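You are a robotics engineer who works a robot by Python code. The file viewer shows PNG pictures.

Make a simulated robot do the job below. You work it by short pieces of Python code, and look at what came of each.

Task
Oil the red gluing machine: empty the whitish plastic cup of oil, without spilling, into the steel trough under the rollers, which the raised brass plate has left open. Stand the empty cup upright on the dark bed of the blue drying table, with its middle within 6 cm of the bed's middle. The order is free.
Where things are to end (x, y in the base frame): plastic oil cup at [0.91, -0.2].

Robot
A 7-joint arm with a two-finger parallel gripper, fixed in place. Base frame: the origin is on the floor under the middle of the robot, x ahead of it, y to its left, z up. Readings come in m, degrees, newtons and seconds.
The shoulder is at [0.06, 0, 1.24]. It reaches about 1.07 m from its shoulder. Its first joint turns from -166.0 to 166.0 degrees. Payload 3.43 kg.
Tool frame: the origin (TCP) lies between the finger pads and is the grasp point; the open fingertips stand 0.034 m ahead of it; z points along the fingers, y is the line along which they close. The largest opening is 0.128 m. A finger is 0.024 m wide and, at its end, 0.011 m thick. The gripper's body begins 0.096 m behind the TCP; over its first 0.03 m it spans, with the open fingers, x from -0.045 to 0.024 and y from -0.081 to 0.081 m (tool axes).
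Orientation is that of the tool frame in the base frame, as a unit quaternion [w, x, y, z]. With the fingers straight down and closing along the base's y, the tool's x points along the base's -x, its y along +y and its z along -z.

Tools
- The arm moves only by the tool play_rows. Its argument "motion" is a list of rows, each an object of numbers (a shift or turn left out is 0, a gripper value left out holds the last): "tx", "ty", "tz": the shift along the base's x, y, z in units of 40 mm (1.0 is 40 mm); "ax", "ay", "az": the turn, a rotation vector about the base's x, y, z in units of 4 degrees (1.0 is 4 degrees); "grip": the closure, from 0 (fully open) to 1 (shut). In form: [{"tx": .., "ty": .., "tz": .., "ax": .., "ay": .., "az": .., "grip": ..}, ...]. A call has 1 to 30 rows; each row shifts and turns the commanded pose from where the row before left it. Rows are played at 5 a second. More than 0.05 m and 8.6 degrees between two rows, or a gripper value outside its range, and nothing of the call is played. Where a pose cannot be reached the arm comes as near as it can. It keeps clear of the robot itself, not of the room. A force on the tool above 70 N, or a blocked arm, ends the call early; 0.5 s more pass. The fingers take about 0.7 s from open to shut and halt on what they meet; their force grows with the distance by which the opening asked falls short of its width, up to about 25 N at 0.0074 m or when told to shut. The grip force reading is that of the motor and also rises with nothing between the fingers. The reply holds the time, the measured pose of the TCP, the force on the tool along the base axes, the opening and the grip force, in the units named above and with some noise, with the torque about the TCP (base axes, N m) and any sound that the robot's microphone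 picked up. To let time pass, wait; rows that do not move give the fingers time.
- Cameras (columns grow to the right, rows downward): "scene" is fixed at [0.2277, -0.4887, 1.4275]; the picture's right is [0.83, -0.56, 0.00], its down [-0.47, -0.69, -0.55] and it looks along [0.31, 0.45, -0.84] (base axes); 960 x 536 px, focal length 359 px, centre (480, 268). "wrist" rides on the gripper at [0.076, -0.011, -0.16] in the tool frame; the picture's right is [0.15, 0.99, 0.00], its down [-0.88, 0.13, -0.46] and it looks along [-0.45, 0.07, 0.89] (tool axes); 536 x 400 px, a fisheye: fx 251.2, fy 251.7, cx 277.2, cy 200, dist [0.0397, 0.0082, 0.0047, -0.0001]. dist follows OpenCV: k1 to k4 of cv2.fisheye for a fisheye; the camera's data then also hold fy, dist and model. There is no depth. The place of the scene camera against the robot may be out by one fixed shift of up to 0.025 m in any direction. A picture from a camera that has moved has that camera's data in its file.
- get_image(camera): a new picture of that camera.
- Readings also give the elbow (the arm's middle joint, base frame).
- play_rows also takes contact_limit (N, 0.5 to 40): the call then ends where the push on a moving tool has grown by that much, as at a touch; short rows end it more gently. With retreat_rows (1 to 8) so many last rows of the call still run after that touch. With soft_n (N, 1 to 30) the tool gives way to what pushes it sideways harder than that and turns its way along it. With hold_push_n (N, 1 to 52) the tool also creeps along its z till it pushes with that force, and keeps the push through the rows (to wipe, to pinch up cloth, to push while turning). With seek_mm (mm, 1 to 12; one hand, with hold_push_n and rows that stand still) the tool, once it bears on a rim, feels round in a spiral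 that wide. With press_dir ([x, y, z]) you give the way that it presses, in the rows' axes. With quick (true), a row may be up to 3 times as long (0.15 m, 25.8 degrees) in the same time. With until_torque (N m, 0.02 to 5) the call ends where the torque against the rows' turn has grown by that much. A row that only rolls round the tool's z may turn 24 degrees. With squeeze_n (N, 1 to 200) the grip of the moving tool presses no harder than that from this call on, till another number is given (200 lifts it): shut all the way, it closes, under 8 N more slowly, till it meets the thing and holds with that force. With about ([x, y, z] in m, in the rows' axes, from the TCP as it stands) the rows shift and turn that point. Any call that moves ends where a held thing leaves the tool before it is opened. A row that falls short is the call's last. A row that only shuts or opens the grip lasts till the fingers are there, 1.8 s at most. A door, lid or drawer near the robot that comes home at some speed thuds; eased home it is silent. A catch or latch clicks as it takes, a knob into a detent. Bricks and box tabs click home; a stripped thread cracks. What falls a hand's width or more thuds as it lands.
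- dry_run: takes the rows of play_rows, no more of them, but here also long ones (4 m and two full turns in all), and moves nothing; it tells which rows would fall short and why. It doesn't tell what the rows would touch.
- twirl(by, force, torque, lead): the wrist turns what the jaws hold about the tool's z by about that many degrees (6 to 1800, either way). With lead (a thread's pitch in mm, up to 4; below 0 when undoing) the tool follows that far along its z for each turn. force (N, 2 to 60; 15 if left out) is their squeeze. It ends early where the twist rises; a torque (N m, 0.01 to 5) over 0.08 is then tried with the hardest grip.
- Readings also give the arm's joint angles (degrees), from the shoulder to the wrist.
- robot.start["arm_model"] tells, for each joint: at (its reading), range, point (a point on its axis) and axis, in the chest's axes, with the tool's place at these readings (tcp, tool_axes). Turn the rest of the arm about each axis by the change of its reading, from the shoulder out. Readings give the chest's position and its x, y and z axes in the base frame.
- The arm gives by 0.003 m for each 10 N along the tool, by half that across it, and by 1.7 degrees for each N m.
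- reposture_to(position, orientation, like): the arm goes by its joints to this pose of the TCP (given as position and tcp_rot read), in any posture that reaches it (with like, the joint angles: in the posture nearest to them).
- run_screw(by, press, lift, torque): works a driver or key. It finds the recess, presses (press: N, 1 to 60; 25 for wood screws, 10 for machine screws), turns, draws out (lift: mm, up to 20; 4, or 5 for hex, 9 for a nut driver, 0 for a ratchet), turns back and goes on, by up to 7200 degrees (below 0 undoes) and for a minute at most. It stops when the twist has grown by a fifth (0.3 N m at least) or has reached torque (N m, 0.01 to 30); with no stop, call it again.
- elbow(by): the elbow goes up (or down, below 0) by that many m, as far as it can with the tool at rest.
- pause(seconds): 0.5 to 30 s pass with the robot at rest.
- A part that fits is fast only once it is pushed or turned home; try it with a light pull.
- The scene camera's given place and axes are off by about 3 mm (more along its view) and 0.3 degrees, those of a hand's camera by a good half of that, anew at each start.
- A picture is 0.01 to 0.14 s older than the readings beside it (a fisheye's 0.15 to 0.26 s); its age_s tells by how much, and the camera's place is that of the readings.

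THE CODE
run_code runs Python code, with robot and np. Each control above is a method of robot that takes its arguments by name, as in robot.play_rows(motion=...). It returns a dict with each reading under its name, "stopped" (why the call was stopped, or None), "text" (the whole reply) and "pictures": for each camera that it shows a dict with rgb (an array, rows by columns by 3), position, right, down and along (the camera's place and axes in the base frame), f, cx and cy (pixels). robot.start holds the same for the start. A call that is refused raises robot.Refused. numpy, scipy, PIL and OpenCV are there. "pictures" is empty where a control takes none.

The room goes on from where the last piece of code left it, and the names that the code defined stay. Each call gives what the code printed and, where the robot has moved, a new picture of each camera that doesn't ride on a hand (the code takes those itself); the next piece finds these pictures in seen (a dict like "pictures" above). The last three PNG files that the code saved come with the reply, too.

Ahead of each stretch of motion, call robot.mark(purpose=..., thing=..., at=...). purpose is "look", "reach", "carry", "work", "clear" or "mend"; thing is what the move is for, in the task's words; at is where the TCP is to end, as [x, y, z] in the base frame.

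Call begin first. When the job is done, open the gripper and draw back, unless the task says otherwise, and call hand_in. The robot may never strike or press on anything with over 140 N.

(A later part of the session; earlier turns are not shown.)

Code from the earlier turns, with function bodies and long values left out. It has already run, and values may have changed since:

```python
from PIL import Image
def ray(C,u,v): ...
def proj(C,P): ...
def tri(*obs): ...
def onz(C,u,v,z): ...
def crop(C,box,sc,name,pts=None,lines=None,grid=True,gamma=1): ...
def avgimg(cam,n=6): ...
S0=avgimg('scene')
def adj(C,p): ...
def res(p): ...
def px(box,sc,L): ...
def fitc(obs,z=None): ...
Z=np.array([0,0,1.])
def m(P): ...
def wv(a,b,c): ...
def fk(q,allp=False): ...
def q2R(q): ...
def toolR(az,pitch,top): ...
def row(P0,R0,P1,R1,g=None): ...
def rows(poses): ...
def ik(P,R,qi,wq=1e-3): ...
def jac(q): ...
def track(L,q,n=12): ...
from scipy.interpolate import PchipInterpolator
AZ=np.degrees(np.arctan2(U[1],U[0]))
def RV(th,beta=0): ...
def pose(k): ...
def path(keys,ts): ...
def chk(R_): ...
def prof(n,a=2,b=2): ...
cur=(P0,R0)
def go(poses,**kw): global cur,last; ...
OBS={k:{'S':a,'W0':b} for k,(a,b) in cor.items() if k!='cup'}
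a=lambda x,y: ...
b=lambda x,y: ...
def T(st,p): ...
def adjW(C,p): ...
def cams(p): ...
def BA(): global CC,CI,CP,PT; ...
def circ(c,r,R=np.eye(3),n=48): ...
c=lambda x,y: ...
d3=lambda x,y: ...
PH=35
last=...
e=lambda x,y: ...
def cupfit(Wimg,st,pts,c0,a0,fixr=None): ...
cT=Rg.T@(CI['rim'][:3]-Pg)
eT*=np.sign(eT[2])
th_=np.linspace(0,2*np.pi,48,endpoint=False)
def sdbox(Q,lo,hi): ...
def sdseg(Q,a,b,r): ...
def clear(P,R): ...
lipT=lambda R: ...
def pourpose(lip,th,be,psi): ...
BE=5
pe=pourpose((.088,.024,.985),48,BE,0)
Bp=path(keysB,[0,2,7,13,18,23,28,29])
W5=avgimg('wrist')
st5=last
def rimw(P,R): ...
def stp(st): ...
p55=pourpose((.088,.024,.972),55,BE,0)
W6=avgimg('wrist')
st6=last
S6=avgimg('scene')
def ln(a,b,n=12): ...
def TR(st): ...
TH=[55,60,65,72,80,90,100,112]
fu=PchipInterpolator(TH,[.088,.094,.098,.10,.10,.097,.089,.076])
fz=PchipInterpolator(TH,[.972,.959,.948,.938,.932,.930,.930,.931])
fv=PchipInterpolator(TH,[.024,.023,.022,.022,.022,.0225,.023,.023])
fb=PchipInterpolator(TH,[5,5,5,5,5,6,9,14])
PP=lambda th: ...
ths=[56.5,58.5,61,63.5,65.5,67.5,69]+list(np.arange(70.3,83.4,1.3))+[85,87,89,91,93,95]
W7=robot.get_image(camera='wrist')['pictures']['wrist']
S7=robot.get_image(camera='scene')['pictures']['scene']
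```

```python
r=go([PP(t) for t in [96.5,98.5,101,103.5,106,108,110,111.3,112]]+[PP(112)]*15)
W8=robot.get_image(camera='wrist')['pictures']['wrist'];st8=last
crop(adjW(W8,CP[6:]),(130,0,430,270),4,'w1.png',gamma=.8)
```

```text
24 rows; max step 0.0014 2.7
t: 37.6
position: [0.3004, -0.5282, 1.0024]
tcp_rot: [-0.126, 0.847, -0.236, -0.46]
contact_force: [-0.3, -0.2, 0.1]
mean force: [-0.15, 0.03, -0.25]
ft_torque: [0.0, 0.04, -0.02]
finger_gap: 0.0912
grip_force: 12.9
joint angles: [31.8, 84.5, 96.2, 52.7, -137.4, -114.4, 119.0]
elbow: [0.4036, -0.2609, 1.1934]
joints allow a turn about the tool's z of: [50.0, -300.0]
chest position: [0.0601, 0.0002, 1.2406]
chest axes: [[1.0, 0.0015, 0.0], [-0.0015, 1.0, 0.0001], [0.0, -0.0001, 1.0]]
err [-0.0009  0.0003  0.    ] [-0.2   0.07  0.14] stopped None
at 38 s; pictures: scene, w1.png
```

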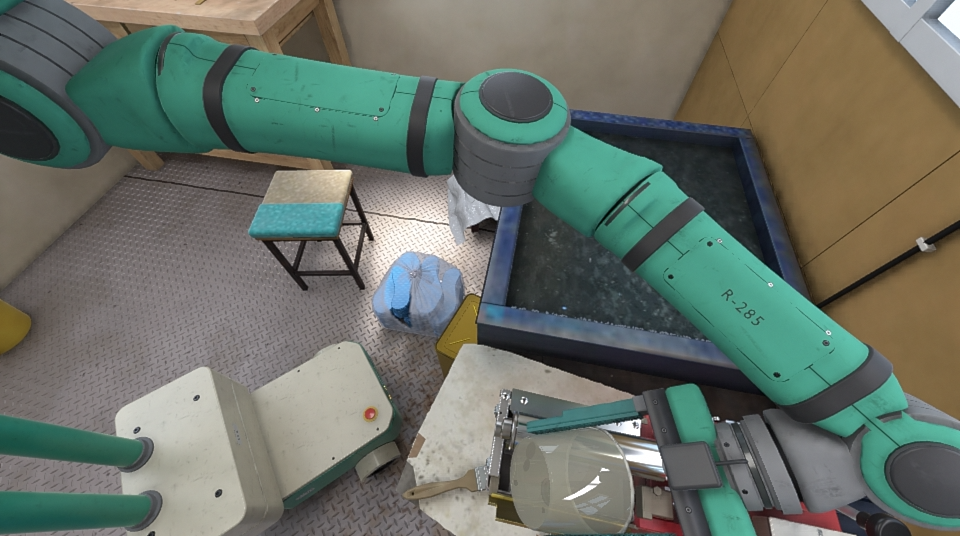

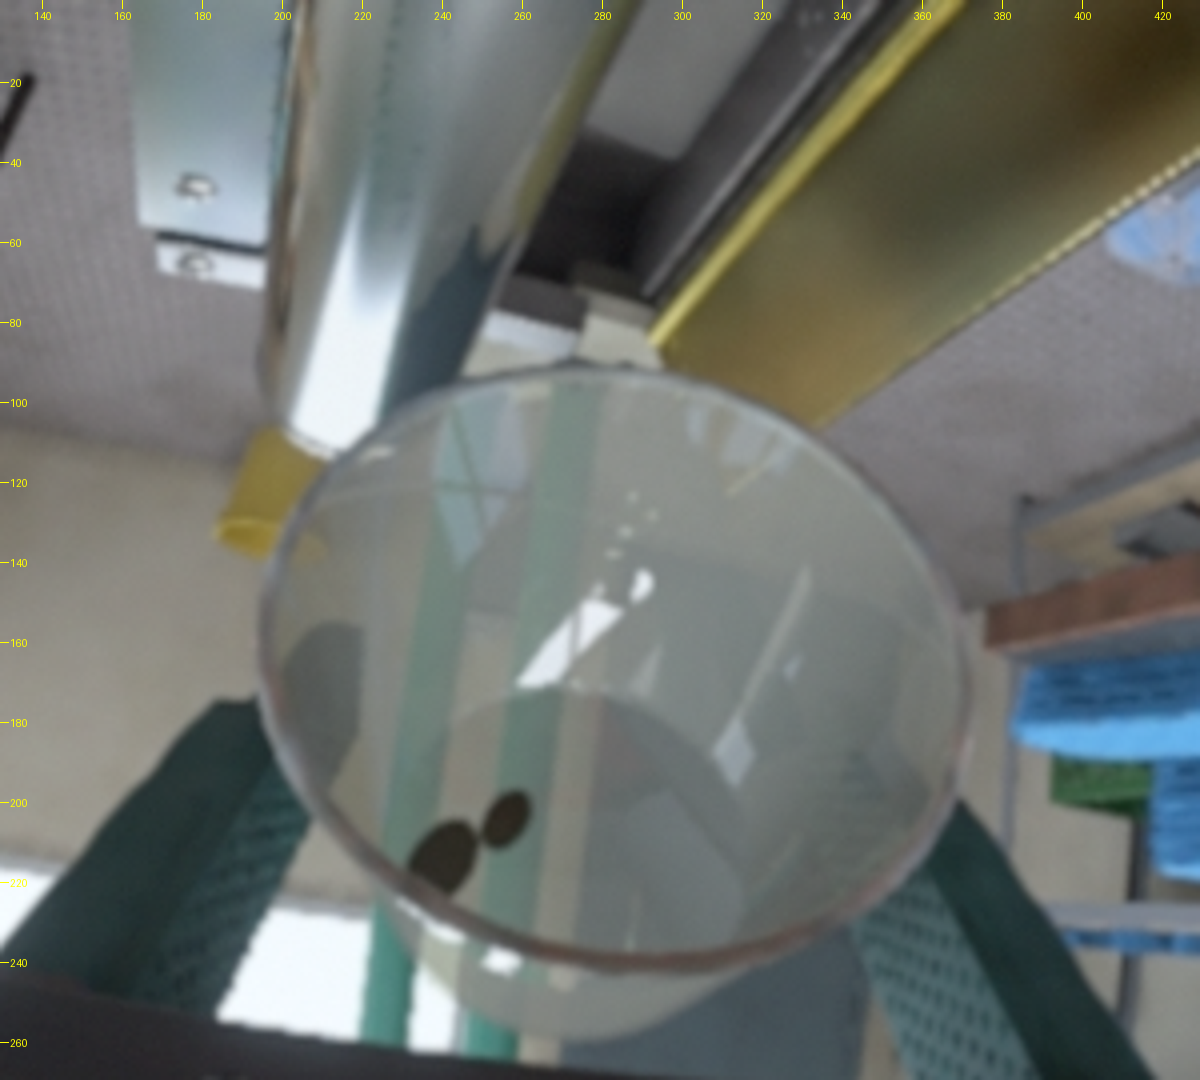

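```python
last=robot.pause(seconds=2.5);print(last['text'])
W9=robot.get_image(camera='wrist')['pictures']['wrist']
crop(W9,(180,60,380,270),5,'w1.png',gamma=.8)
C5=adjW(W5,CP[6:])
print(tri((CC['S'],653.5,246),(CC['W0'],264,263.7),(C5,75.5,73.2)),tri((CC['S'],634.5,237),(CC['W0'],278,261.7),(C5,65,92.2)),tri((CC['S'],563.8,307.5),(CC['W2'],*OBS['speck']['W2']),(C5,150.3,163)))
P=np.array([onz(CC['S'],*b_,.7367) for b_ in px((460,90),3,[(50,698),(1143,893),(872,118),(192,43)])]);print(P.mean(0))
DAZ=31;Rb=toolR(AZ+DAZ,PH,True);goal=np.array([.91,-.2,0]);off=Rb@cT;Pb=goal-[off[0],off[1],0]+Z*.775
kk=lambda lip,th,be:[*m(pourpose(lip,th,be,0)[0]),be,PH,th,be]
k112=[*m(cur[0]),14,PH,112,14]
mb=m(Pb);print(mb)
keysR=[k112,kk((.078,.023,.933),110,14),kk((.102,.024,.965),78,12),[.075,.06,1.035,13,PH,56,13],[.16,.2,1.03,18,PH,28,18],[mb[0]-.025,mb[1]-.13,.89,28,PH,3,28],[mb[0],mb[1]-.002,.781,DAZ,PH,0,DAZ],[*mb,DAZ,PH,0,DAZ]]
Rp=path(keysR,[0,1,8,12,18,28,35,36]);chk(rows(Rp))
for i,p in enumerate(Rp[:24]):print(i,m(p[0]),clear(*p))
L=Rp[::2]+[(Pb-Z*.04,Rb)]
track(L,np.array(last['joint angles']),3);print(robot.dry_run(motion=rows(L))['text'])
```

```text
t: 44.3
position: [0.3003, -0.5296, 1.0009]
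tcp_rot: [-0.127, 0.846, -0.237, -0.46]
contact_force: [-0.8, -0.9, 0.8]
mean force: [0.13, 0.02, -0.38]
ft_torque: [0.04, 0.02, 0.0]
finger_gap: 0.0912
grip_force: 13.4
joint angles: [31.9, 84.4, 96.1, 52.6, -137.2, -114.5, 119.0]
elbow: [0.4072, -0.2616, 1.1931]
chest position: [0.0602, -0.0003, 1.2402]
chest axes: [[1.0, 0.0006, 0.0001], [-0.0006, 1.0, 0.0001], [-0.0001, -0.0001, 1.0]]
(array([ 0.8776, -0.2933,  0.6984]), [0.0019, 0.001, 0.0026]) (array([ 0.8643, -0.2456,  0.6933]), [0.0022, 0.0016, 0.0035]) (array([ 0.576 , -0.2973,  0.7006]), [0.0015, 0.0009, 0.0017])
[ 0.91156022 -0.19809731  0.7367    ]
[0.2527 0.6791 0.775 ]
36 rows; max step 0.0434 5.68
0 [0.0629 0.0197 1.0024] {'cup': ('roll', 0.013), 'fin': ('flange', 0.042), 'body': ('red', 0.054)}
1 [0.0625 0.0191 1.0039] {'cup': ('roll', 0.015), 'fin': ('flange', 0.043), 'body': ('red', 0.062)}
2 [0.0615 0.0183 1.0055] {'cup': ('roll', 0.017), 'fin': ('flange', 0.043), 'body': ('knob', 0.073)}
3 [0.0599 0.0173 1.0069] {'cup': ('roll', 0.019), 'fin': ('flange', 0.044), 'body': ('knob', 0.083)}
4 [0.0578 0.0162 1.0085] {'cup': ('roll', 0.023), 'fin': ('flange', 0.044), 'body': ('knob', 0.098)}
5 [0.0557 0.0152 1.0101] {'cup': ('roll', 0.027), 'fin': ('flange', 0.045), 'body': ('knob', 0.116)}
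6 [0.0539 0.0143 1.012 ] {'cup': ('roll', 0.032), 'fin': ('flange', 0.046), 'body': ('knob', 0.133)}
7 [0.0525 0.0136 1.0141] {'cup': ('roll', 0.037), 'fin': ('roll', 0.048), 'body': ('knob', 0.149)}
8 [0.052  0.0134 1.0166] {'cup': ('roll', 0.043), 'fin': ('roll', 0.05), 'body': ('red', 0.16)}
9 [0.0541 0.0178 1.021 ] {'cup': ('flange', 0.046), 'fin': ('roll', 0.055), 'body': ('red', 0.17)}
10 [0.0595 0.0291 1.0272] {'cup': ('flange', 0.045), 'fin': ('roll', 0.061), 'body': ('red', 0.18)}
11 [0.0669 0.0442 1.0326] {'cup': ('roll', 0.043), 'fin': ('roll', 0.069), 'body': ('red', 0.189)}
12 [0.075 0.06  1.035] {'cup': ('roll', 0.041), 'fin': ('roll', 0.076), 'body': ('red', 0.194)}
13 [0.0855 0.0771 1.0348] {'cup': ('roll', 0.039), 'fin': ('roll', 0.077), 'body': ('red', 0.195)}
14 [0.0999 0.0976 1.0344] {'cup': ('roll', 0.042), 'fin': ('roll', 0.07), 'body': ('flange', 0.191)}
15 [0.1164 0.1208 1.0336] {'cup': ('roll', 0.049), 'fin': ('red', 0.064), 'body': ('roll', 0.185)}
16 [0.1331 0.146  1.0326] {'cup': ('red', 0.038), 'fin': ('red', 0.058), 'body': ('roll', 0.178)}
17 [0.1483 0.1726 1.0314] {'cup': ('red', 0.028), 'fin': ('red', 0.051), 'body': ('roll', 0.171)}
18 [0.16 0.2  1.03] {'cup': ('red', 0.037), 'fin': ('red', 0.049), 'body': ('red', 0.165)}
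19 [0.1691 0.2299 1.0262] {'cup': ('red', 0.053), 'fin': ('red', 0.054), 'body': ('red', 0.154)}
20 [0.1777 0.264  1.0183] {'cup': ('red', 0.078), 'fin': ('red', 0.075), 'body': ('red', 0.14)}
21 [0.1856 0.301  1.0069] {'cup': ('red', 0.111), 'fin': ('red', 0.104), 'body': ('red', 0.128)}
22 [0.193  0.3399 0.9928] {'cup': ('red', 0.149), 'fin': ('red', 0.133), 'body': ('red', 0.128)}
23 [0.1999 0.3795 0.9767] {'cup': ('red', 0.188), 'fin': ('red', 0.165), 'body': ('red', 0.14)}
1 [  30.   86.   96.   58. -135. -111.  117.] margin 4.0 elbow [ 0.42 -0.25  1.21] wrist [ 0.47 -0.63  1.16] d 0.76
2 [  27.   89.   96.   67. -131. -104.  115.] margin 11.0 elbow [ 0.43 -0.23  1.23] wrist [ 0.44 -0.62  1.19] d 0.73
3 [  25.   93.   96.   76. -125.  -97.  112.] margin 18.0 elbow [ 0.44 -0.22  1.25] wrist [ 0.41 -0.6   1.22] d 0.7
4 [  22.   96.   96.   85. -118.  -91.  107.] margin 24.0 elbow [ 0.45 -0.2   1.28] wrist [ 0.37 -0.58  1.25] d 0.66
5 [  19.   99.   95.   94. -111.  -87.  102.] margin 25.0 elbow [ 0.45 -0.18  1.31] wrist [ 0.35 -0.55  1.27] d 0.62
6 [  15.  102.   95.  101. -102.  -83.   98.] margin 22.0 elbow [ 0.46 -0.14  1.33] wrist [ 0.34 -0.51  1.29] d 0.59
7 [ 10. 103.  96. 106. -92. -80.  95.] margin 21.0 elbow [ 0.47 -0.12  1.34] wrist [ 0.35 -0.48  1.28] d 0.56
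8 [  6. 104.  97. 108. -81. -77.  93.] margin 20.0 elbow [ 0.48 -0.08  1.34] wrist [ 0.37 -0.45  1.27] d 0.55
9 [  1. 103.  99. 110. -72. -76.  91.] margin 21.0 elbow [ 0.48 -0.05  1.33] wrist [ 0.4  -0.42  1.25] d 0.54
10 [ -4. 101. 100. 112. -62. -73.  90.] margin 23.0 elbow [ 0.49 -0.01  1.31] wrist [ 0.43 -0.38  1.23] d 0.53
11 [-11.  97. 104. 111. -50. -70.  90.] margin 27.0 elbow [0.49 0.04 1.29] wrist [ 0.47 -0.33  1.19] d 0.53
12 [-16.  93. 107. 108. -40. -65.  91.] margin 31.0 elbow [0.49 0.08 1.25] wrist [ 0.52 -0.29  1.14] d 0.55
13 [-20.  88. 109. 102. -31. -59.  92.] margin 36.0 elbow [0.48 0.11 1.21] wrist [ 0.56 -0.24  1.09] d 0.58
14 [-22.  84. 110.  95. -25. -53.  93.] margin 37.0 elbow [0.47 0.13 1.18] wrist [ 0.6  -0.21  1.04] d 0.62
15 [-22.  80. 111.  86. -22. -47.  94.] margin 36.0 elbow [0.47 0.13 1.15] wrist [ 0.64 -0.19  1.01] d 0.65
16 [-21.  76. 111.  77. -19. -41.  96.] margin 36.0 elbow [0.46 0.12 1.12] wrist [ 0.67 -0.17  0.97] d 0.69
17 [-20.  73. 110.  69. -17. -36.  97.] margin 37.0 elbow [0.46 0.11 1.1 ] wrist [ 0.7  -0.15  0.94] d 0.72
18 [-19.  71. 109.  66. -16. -34.  97.] margin 38.0 elbow [0.46 0.1  1.09] wrist [ 0.7  -0.15  0.92] d 0.73
19 [-17.  67. 108.  60. -12. -31.  97.] margin 39.0 elbow [0.45 0.08 1.06] wrist [ 0.7  -0.15  0.88] d 0.75
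every row is in reach
at 45 s; pictures: scene, w1.png
```

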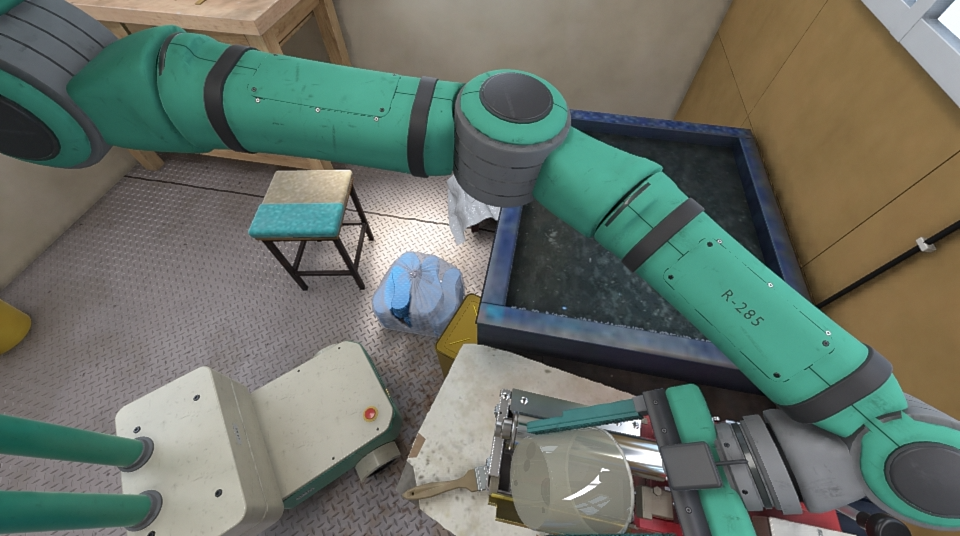

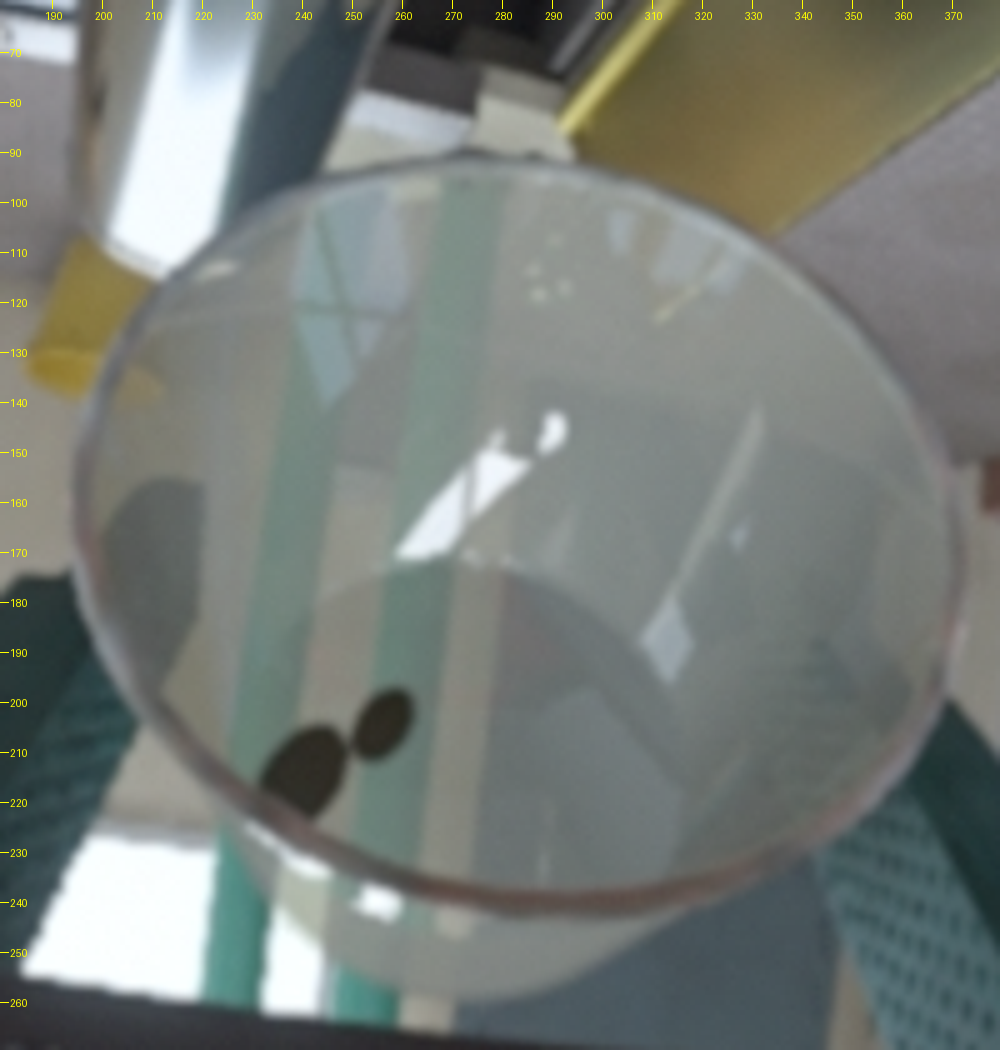

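```python
robot.mark(purpose='carry',thing='empty plastic oil cup',at=[round(float(Pb[0]),4),round(float(Pb[1]),4),.743])
r=go(Rp[1:9])
W10=robot.get_image(camera='wrist')['pictures']['wrist']
if r and not r['stopped']:
    r=go(Rp[9:])
W11=avgimg('wrist',3);st11=last;S11=avgimg('scene',3)
crop(W10,(130,0,430,270),4,'w0.png',gamma=.8)
crop(adjW(W11,CP[6:]),(130,30,430,300),4,'w1.png',gamma=.8,pts=rimw(*stp(st11)))
crop(S11,(440,330,680,536),5,'s0.png')
```

```text
8 rows; max step 0.0029 5.29
t: 47.8
position: [0.2886, -0.525, 1.0155]
tcp_rot: [-0.056, 0.939, -0.28, -0.191]
contact_force: [0.2, 0.2, -0.6]
ft_torque: [0.02, 0.04, 0.0]
finger_gap: 0.0912
grip_force: 12.9
joint angles: [22.3, 96.9, 97.4, 85.9, -119.4, -89.9, 107.3]
elbow: [0.4431, -0.199, 1.2878]
joints allow a turn about the tool's z of: [70.0, -170.0]
chest position: [0.06, -0.0003, 1.2402]
chest axes: [[1.0, 0.0013, 0.0001], [-0.0013, 1.0, 0.0001], [-0.0001, -0.0001, 1.0]]
err [-0.0005  0.0002 -0.0011] [-0.11  0.03 -0.03] stopped None
28 rows; max step 0.0434 5.68
t: 53.9
position: [0.9022, -0.198, 0.7739]
tcp_rot: [0.055, 0.88, -0.111, 0.458]
contact_force: [-0.7, 0.5, -0.7]
ft_torque: [0.02, -0.07, 0.01]
finger_gap: 0.0912
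grip_force: 12.9
joint angles: [-16.4, 77.5, 120.5, 65.7, -15.8, -31.7, 83.6]
elbow: [0.4704, 0.0849, 1.1261]
joints allow a turn about the tool's z of: [120.0, -360.0]
chest position: [0.0603, -0.0002, 1.2402]
chest axes: [[1.0, -0.0001, 0.0], [0.0001, 1.0, 0.0], [0.0, 0.0, 1.0]]
err [-0.0004  0.0002 -0.0011] [ 0.28 -0.02 -0.07] stopped None
at 54 s; pictures: scene, w0.png, w1.png, s0.png
```

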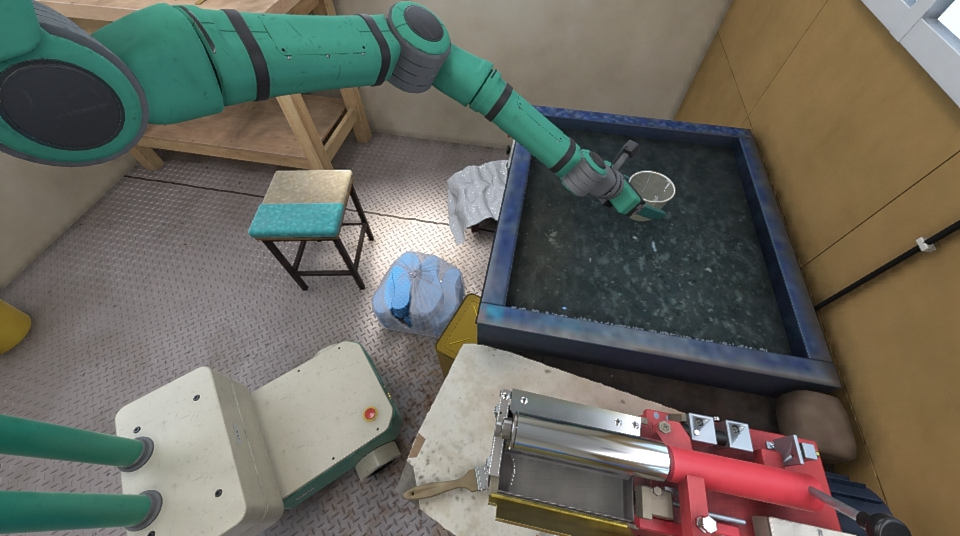

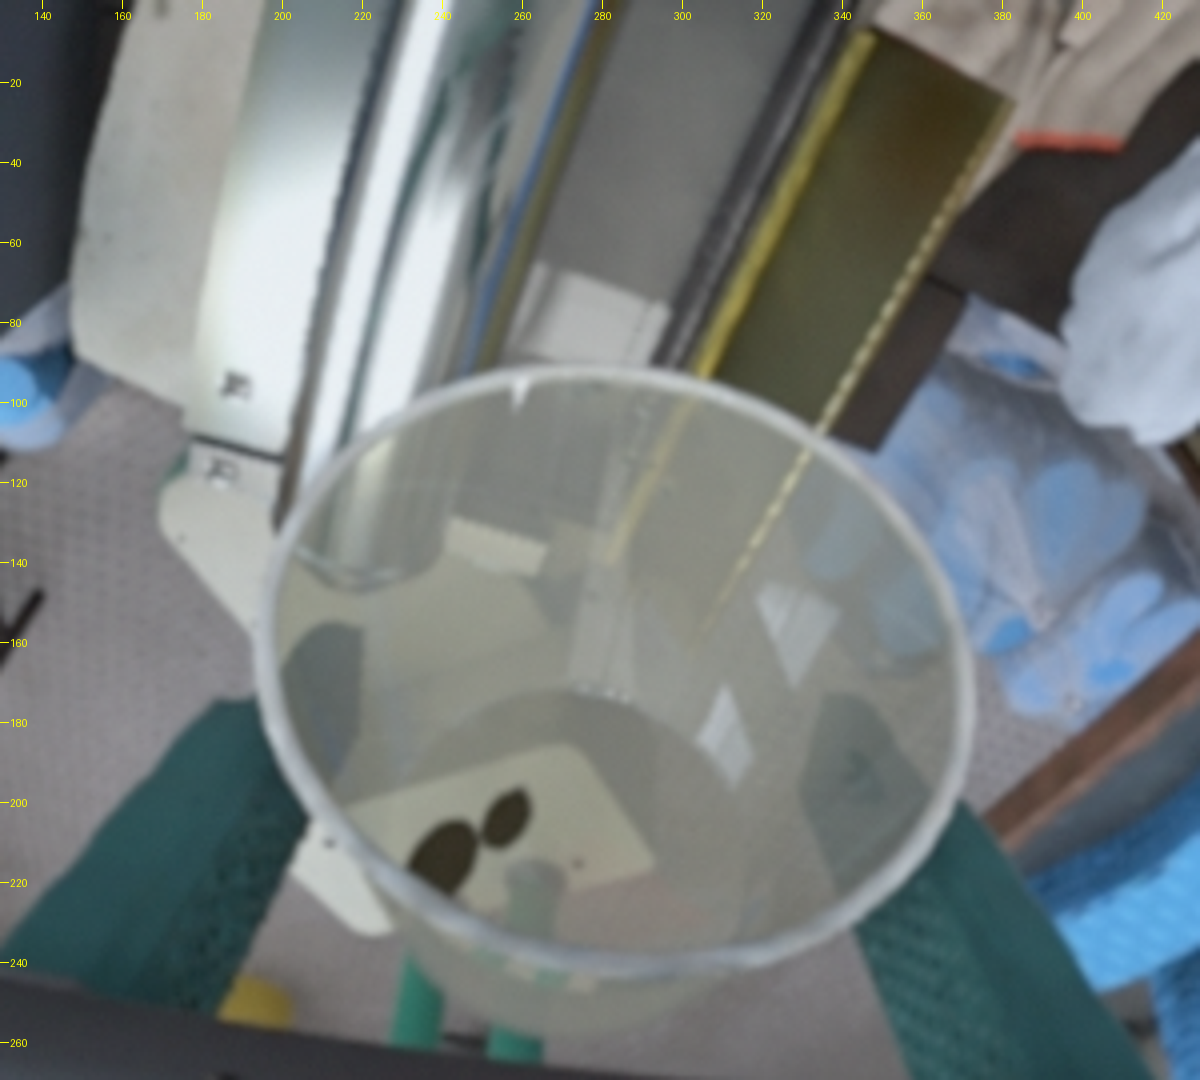

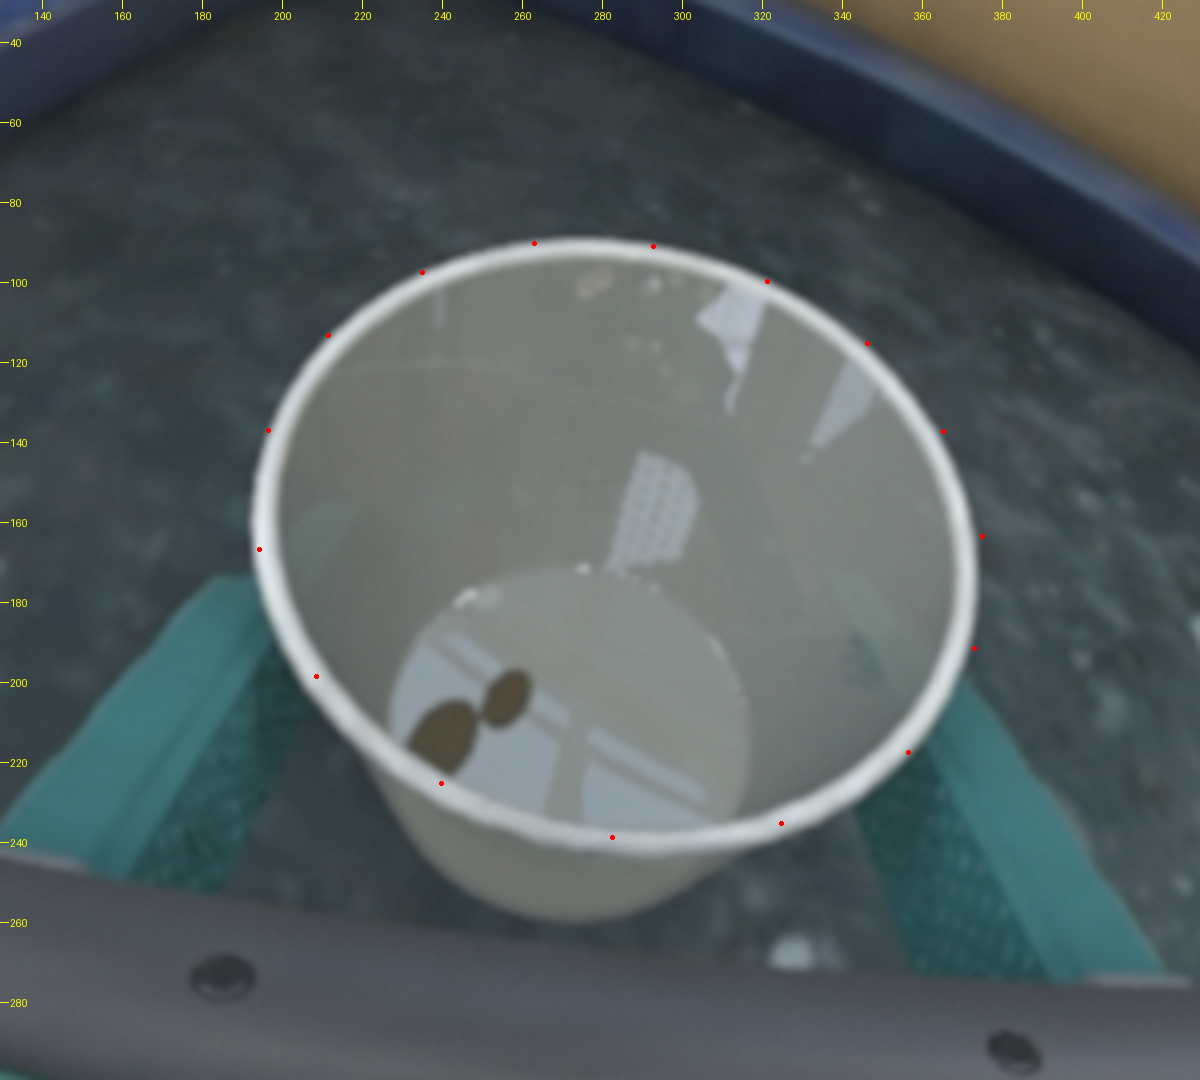

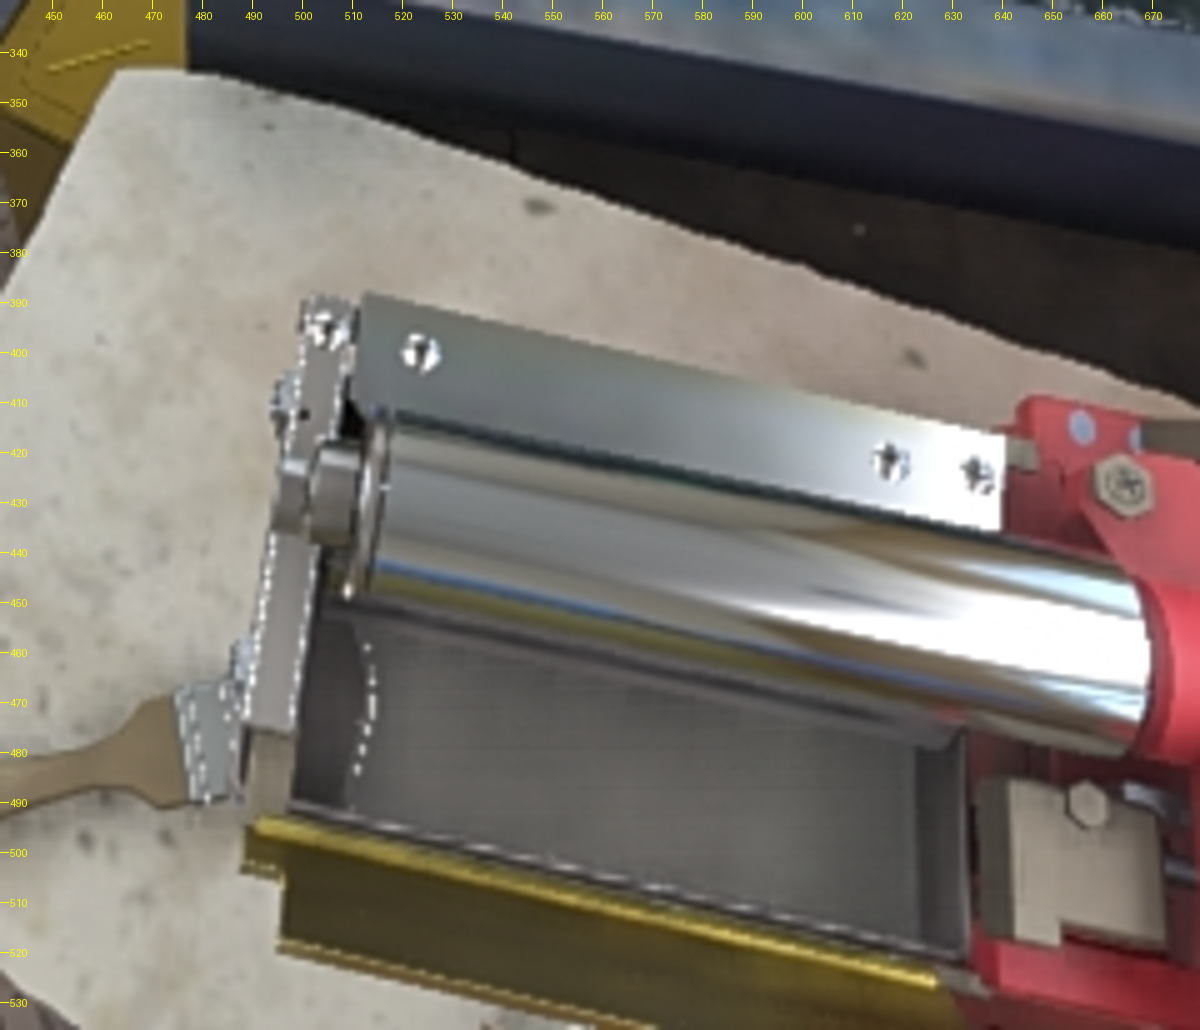

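```python
dz=[.004,.005,.005,.004,.003]+[.0015]*16
last=robot.play_rows(motion=[{'tz':-d/.04} for d in dz],contact_limit=2.5);print(last['text'],last['stopped'])
st12=last
W12=avgimg('wrist',2);S12=avgimg('scene',2)
crop(adjW(W12,CP[6:]),(130,30,430,300),4,'w1.png',gamma=.8,pts=rimw(*stp(st12)))
crop(S12,(580,140,720,260),8,'s0.png',gamma=.7)
```

```text
t: 57.1
position: [0.9021, -0.1988, 0.7435]
tcp_rot: [0.055, 0.88, -0.112, 0.458]
contact_force: [0.3, -0.6, -1.0]
ft_torque: [-0.04, 0.02, 0.01]
finger_gap: 0.0912
grip_force: 13.0
joint angles: [-15.0, 74.1, 119.9, 61.0, -12.9, -29.8, 82.8]
elbow: [0.4686, 0.072, 1.1018]
joints allow a turn about the tool's z of: [120.0, -360.0]
chest position: [0.0603, -0.0002, 1.2402]
chest axes: [[1.0, 0.0006, 0.0], [-0.0006, 1.0, 0.0], [0.0, 0.0, 1.0]]
stopped in row 14: the force on the tool changed by as much as was asked; the commanded pose now lies on the row's line, as far along as the tool got stopped in row 14: the force on the tool changed by as much as was asked; the commanded pose now lies on the row's line, as far along as the tool got
at 57 s; pictures: scene, w1.png, s0.png
```

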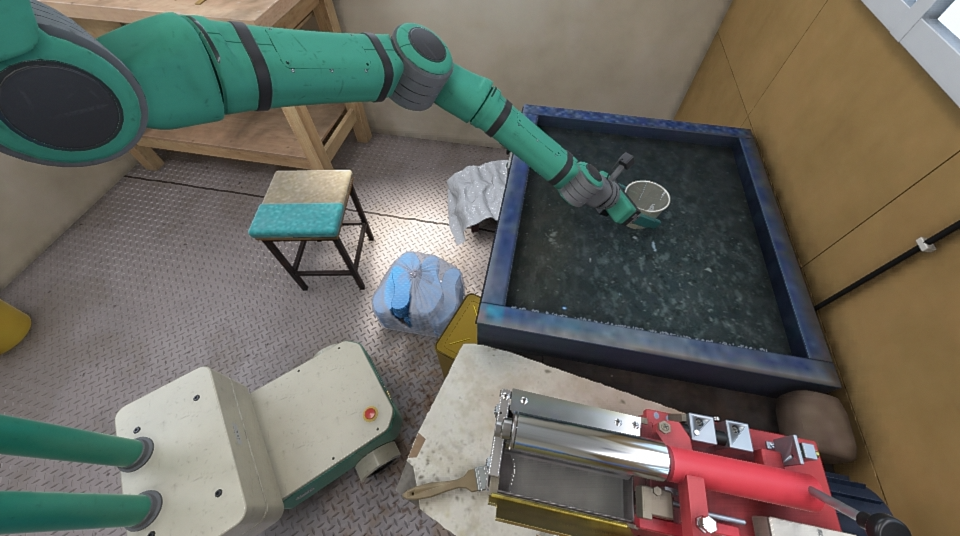

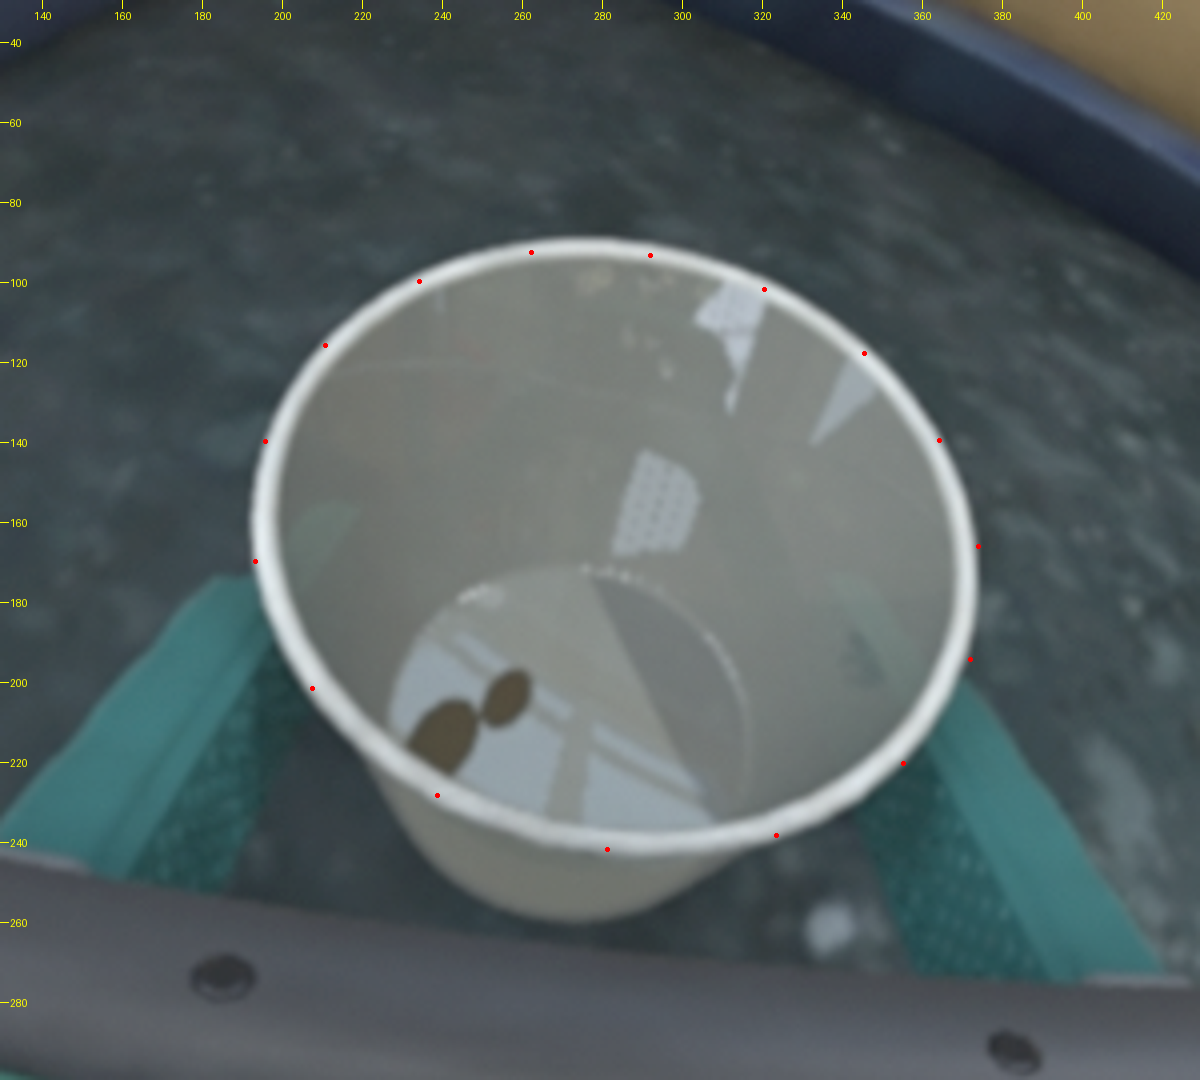

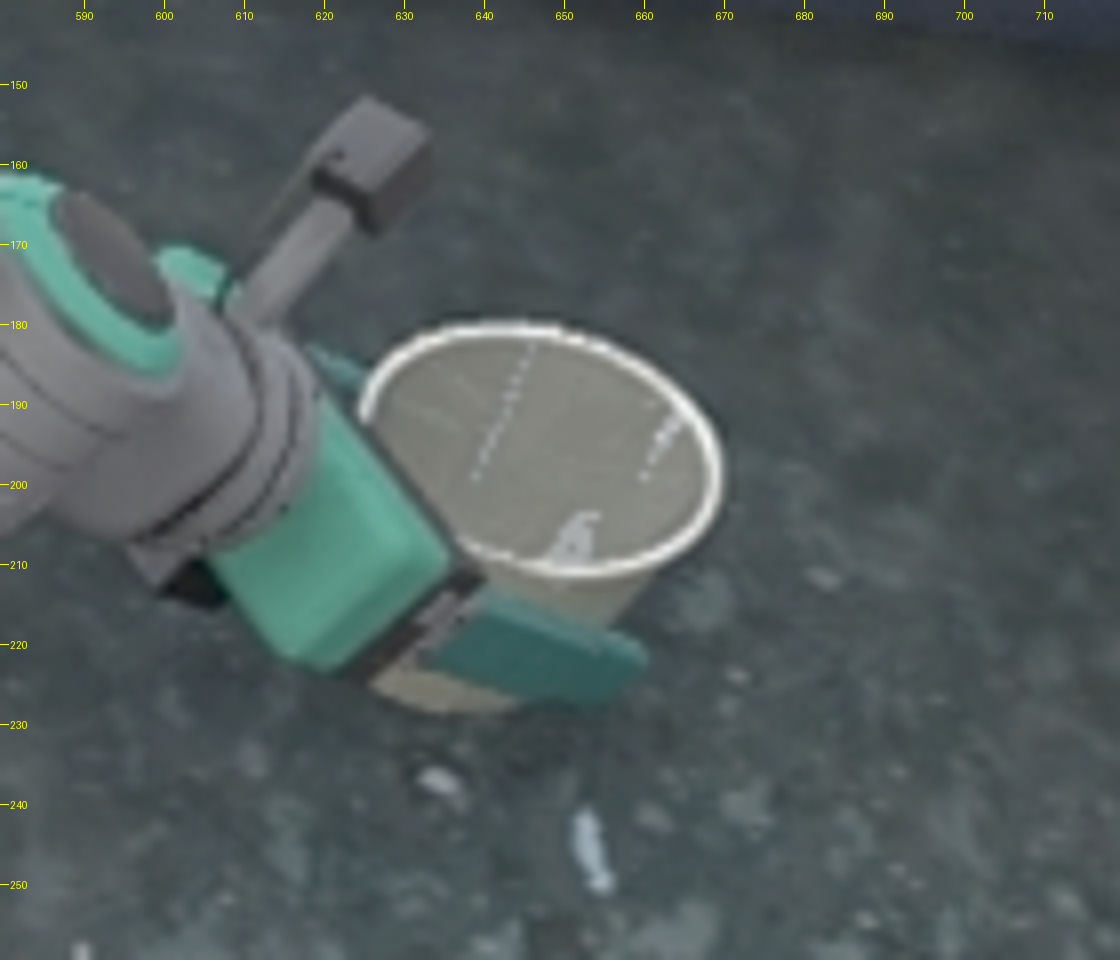

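```python
Pn=np.array(last['position']);back=-Rb[:,2]*.14+Z*.07
robot.mark(purpose='clear',thing='empty plastic oil cup',at=(Pn+back).round(4).tolist())
last=robot.play_rows(motion=[{'grip':.22},{'grip':0.}]);print(last['text'])
if last['finger_gap']>.124:
    cur=(Pn,Rb)
    go([(Pn+back*t,Rb) for t in prof(10,3,2)[1:]])
W13=avgimg('wrist',3);S13=avgimg('scene',4)
goalc=circ([.91,-.2,.782],.0529,n=16)
crop(adjW(W13,CP[6:]),(180,40,380,220),6,'w1.png',gamma=.8,pts=goalc)
crop(adj(S13,CP[:6]),(580,140,720,260),8,'s0.png',gamma=.7,pts=goalc)
dd=np.abs(S13['rgb'].astype(int)-S0['rgb']).max(2);Image.fromarray(np.clip(dd*5,0,255).astype(np.uint8)).resize((1440,804)).save('s1.png')
```

```text
t: 58.5
position: [0.9016, -0.1985, 0.743]
tcp_rot: [0.054, 0.881, -0.109, 0.457]
contact_force: [0.8, -0.2, 0.3]
mean force: [-0.1, -0.04, -0.17]
ft_torque: [0.03, 0.01, 0.01]
finger_gap: 0.1282
grip_force: 0.0
joint angles: [-15.0, 74.0, 119.8, 61.1, -13.0, -30.2, 82.7]
elbow: [0.4665, 0.0724, 1.1017]
joints allow a turn about the tool's z of: [120.0, -360.0]
chest position: [0.0601, -0.0002, 1.2402]
chest axes: [[1.0, -0.0006, 0.0], [0.0006, 1.0, 0.0], [0.0, 0.0, 1.0]]
10 rows; max step 0.0252 0.0
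t: 61.5
position: [0.7906, -0.1705, 0.8937]
tcp_rot: [0.054, 0.881, -0.109, 0.457]
contact_force: [-0.3, 0.4, -0.2]
ft_torque: [0.0, 0.0, 0.01]
finger_gap: 0.1282
grip_force: 0.1
joint angles: [-30.9, 89.5, 117.8, 101.9, -17.9, -50.4, 82.3]
elbow: [0.4525, 0.1925, 1.2176]
joints allow a turn about the tool's z of: [130.0, -350.0]
chest position: [0.0603, -0.0002, 1.2402]
chest axes: [[1.0, -0.0001, 0.0], [0.0001, 1.0, 0.0], [0.0, 0.0, 1.0]]
err [-0.0003  0.0002 -0.0001] [0.3  0.13 0.19] stopped None
at 62 s; pictures: scene, w1.png, s0.png, s1.png
```

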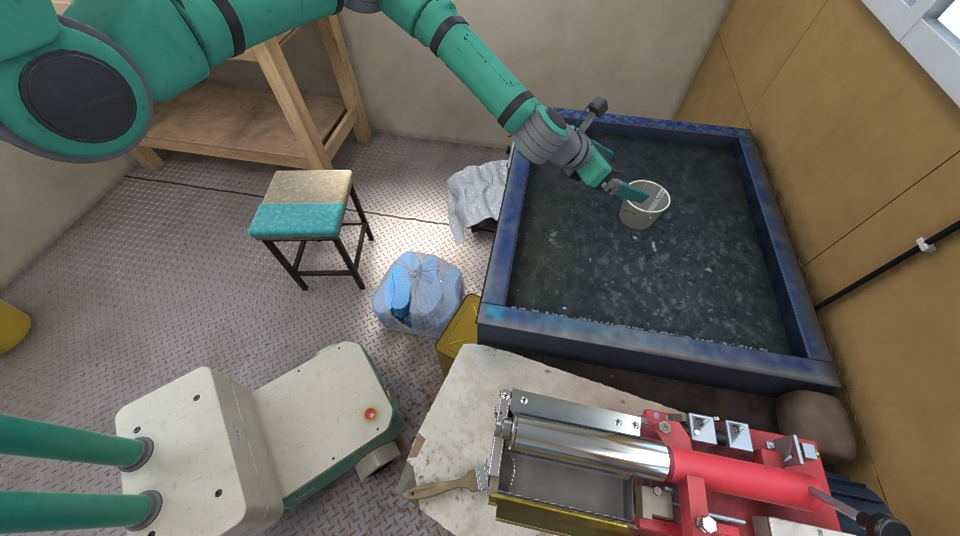

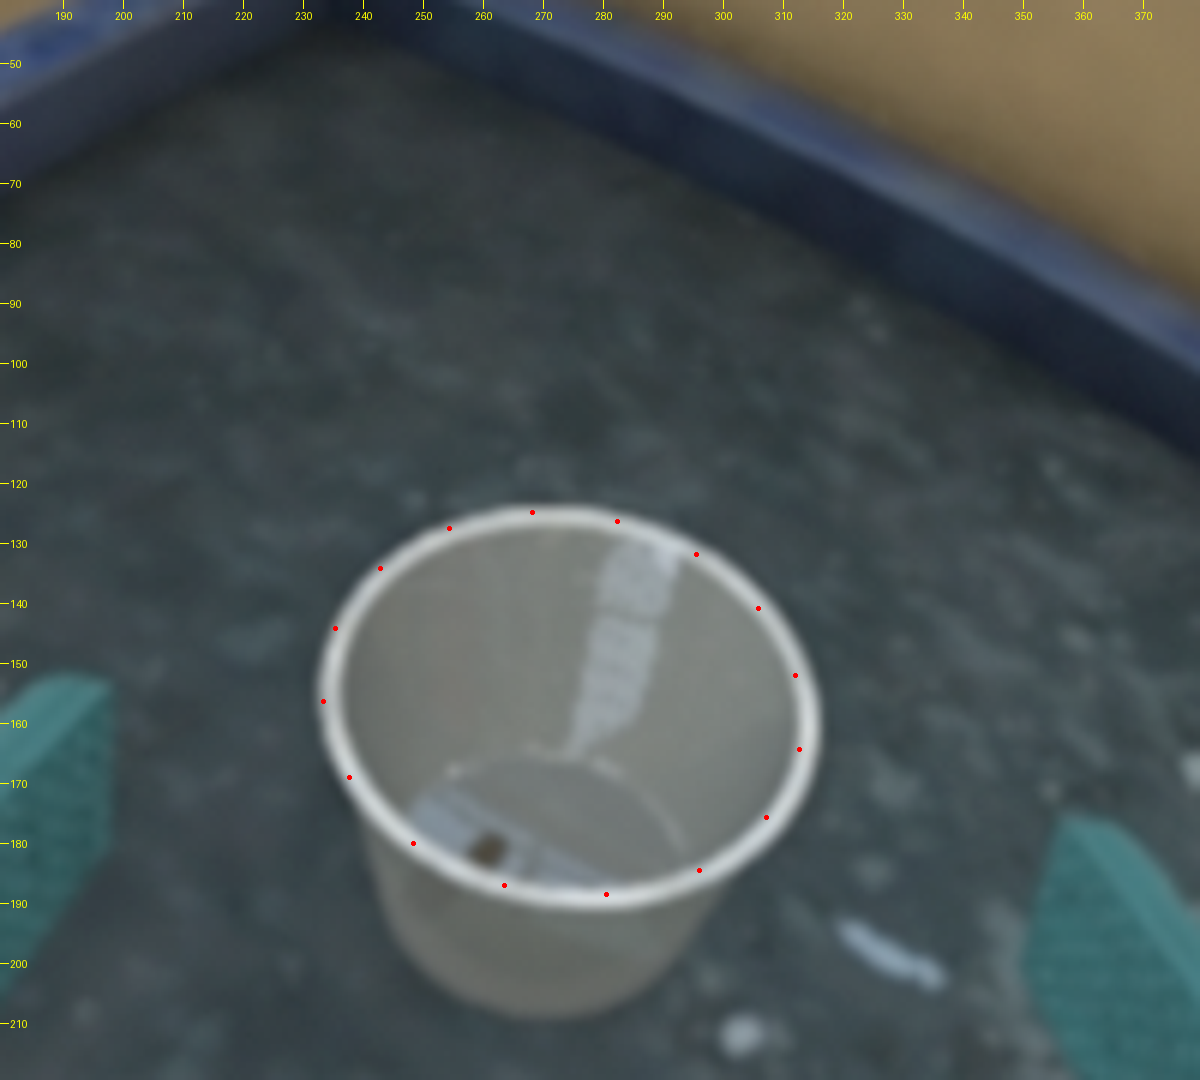

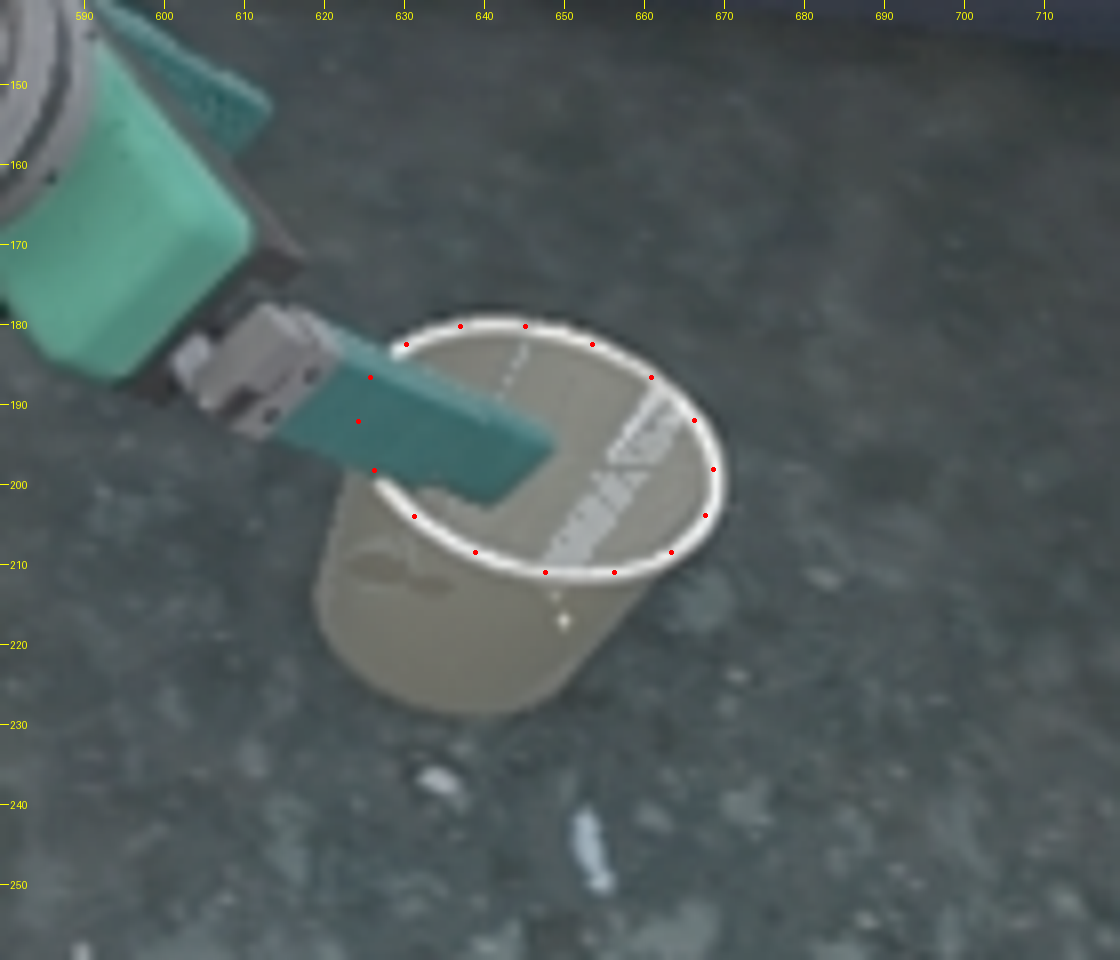

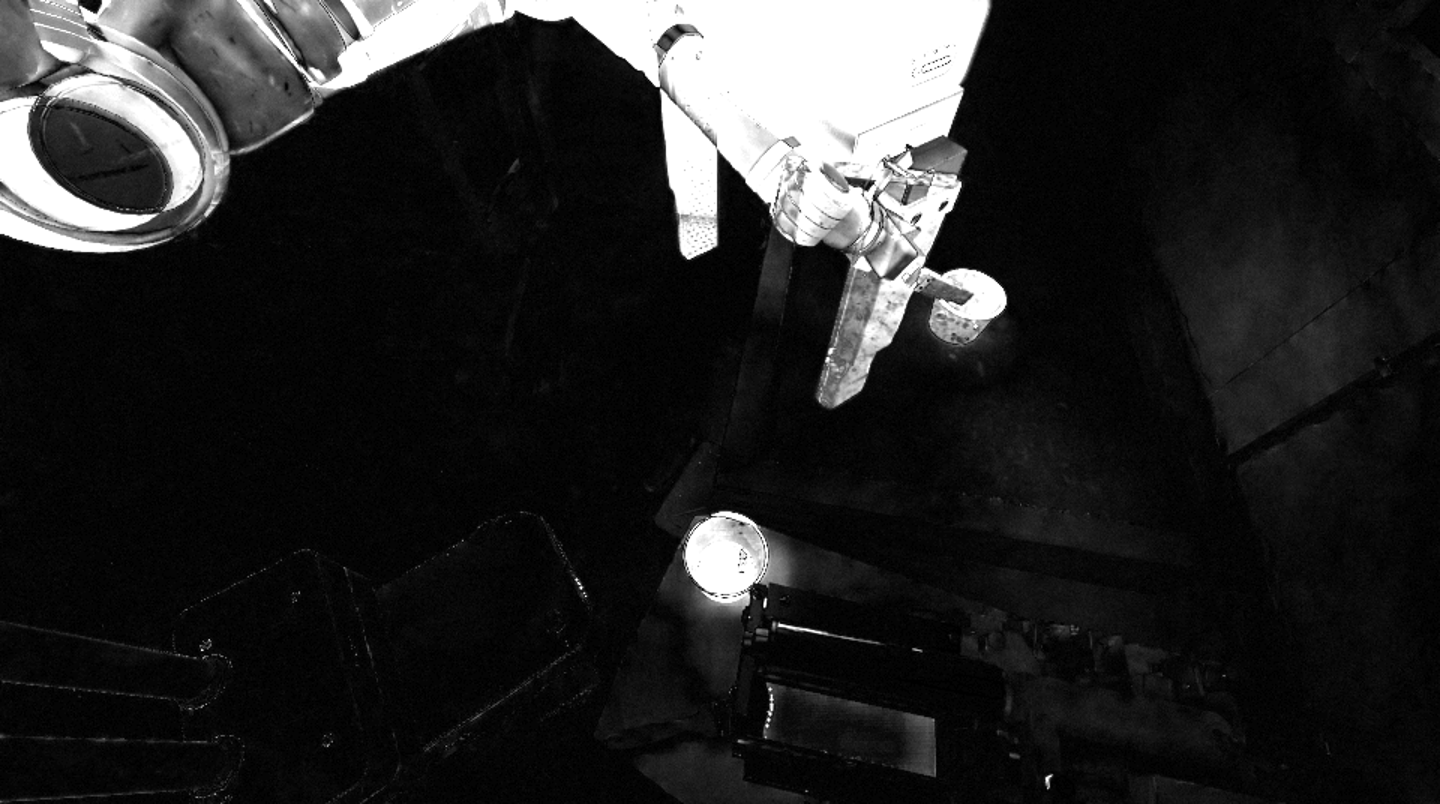

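Request:
hand_in()

```text
Handed in.
```

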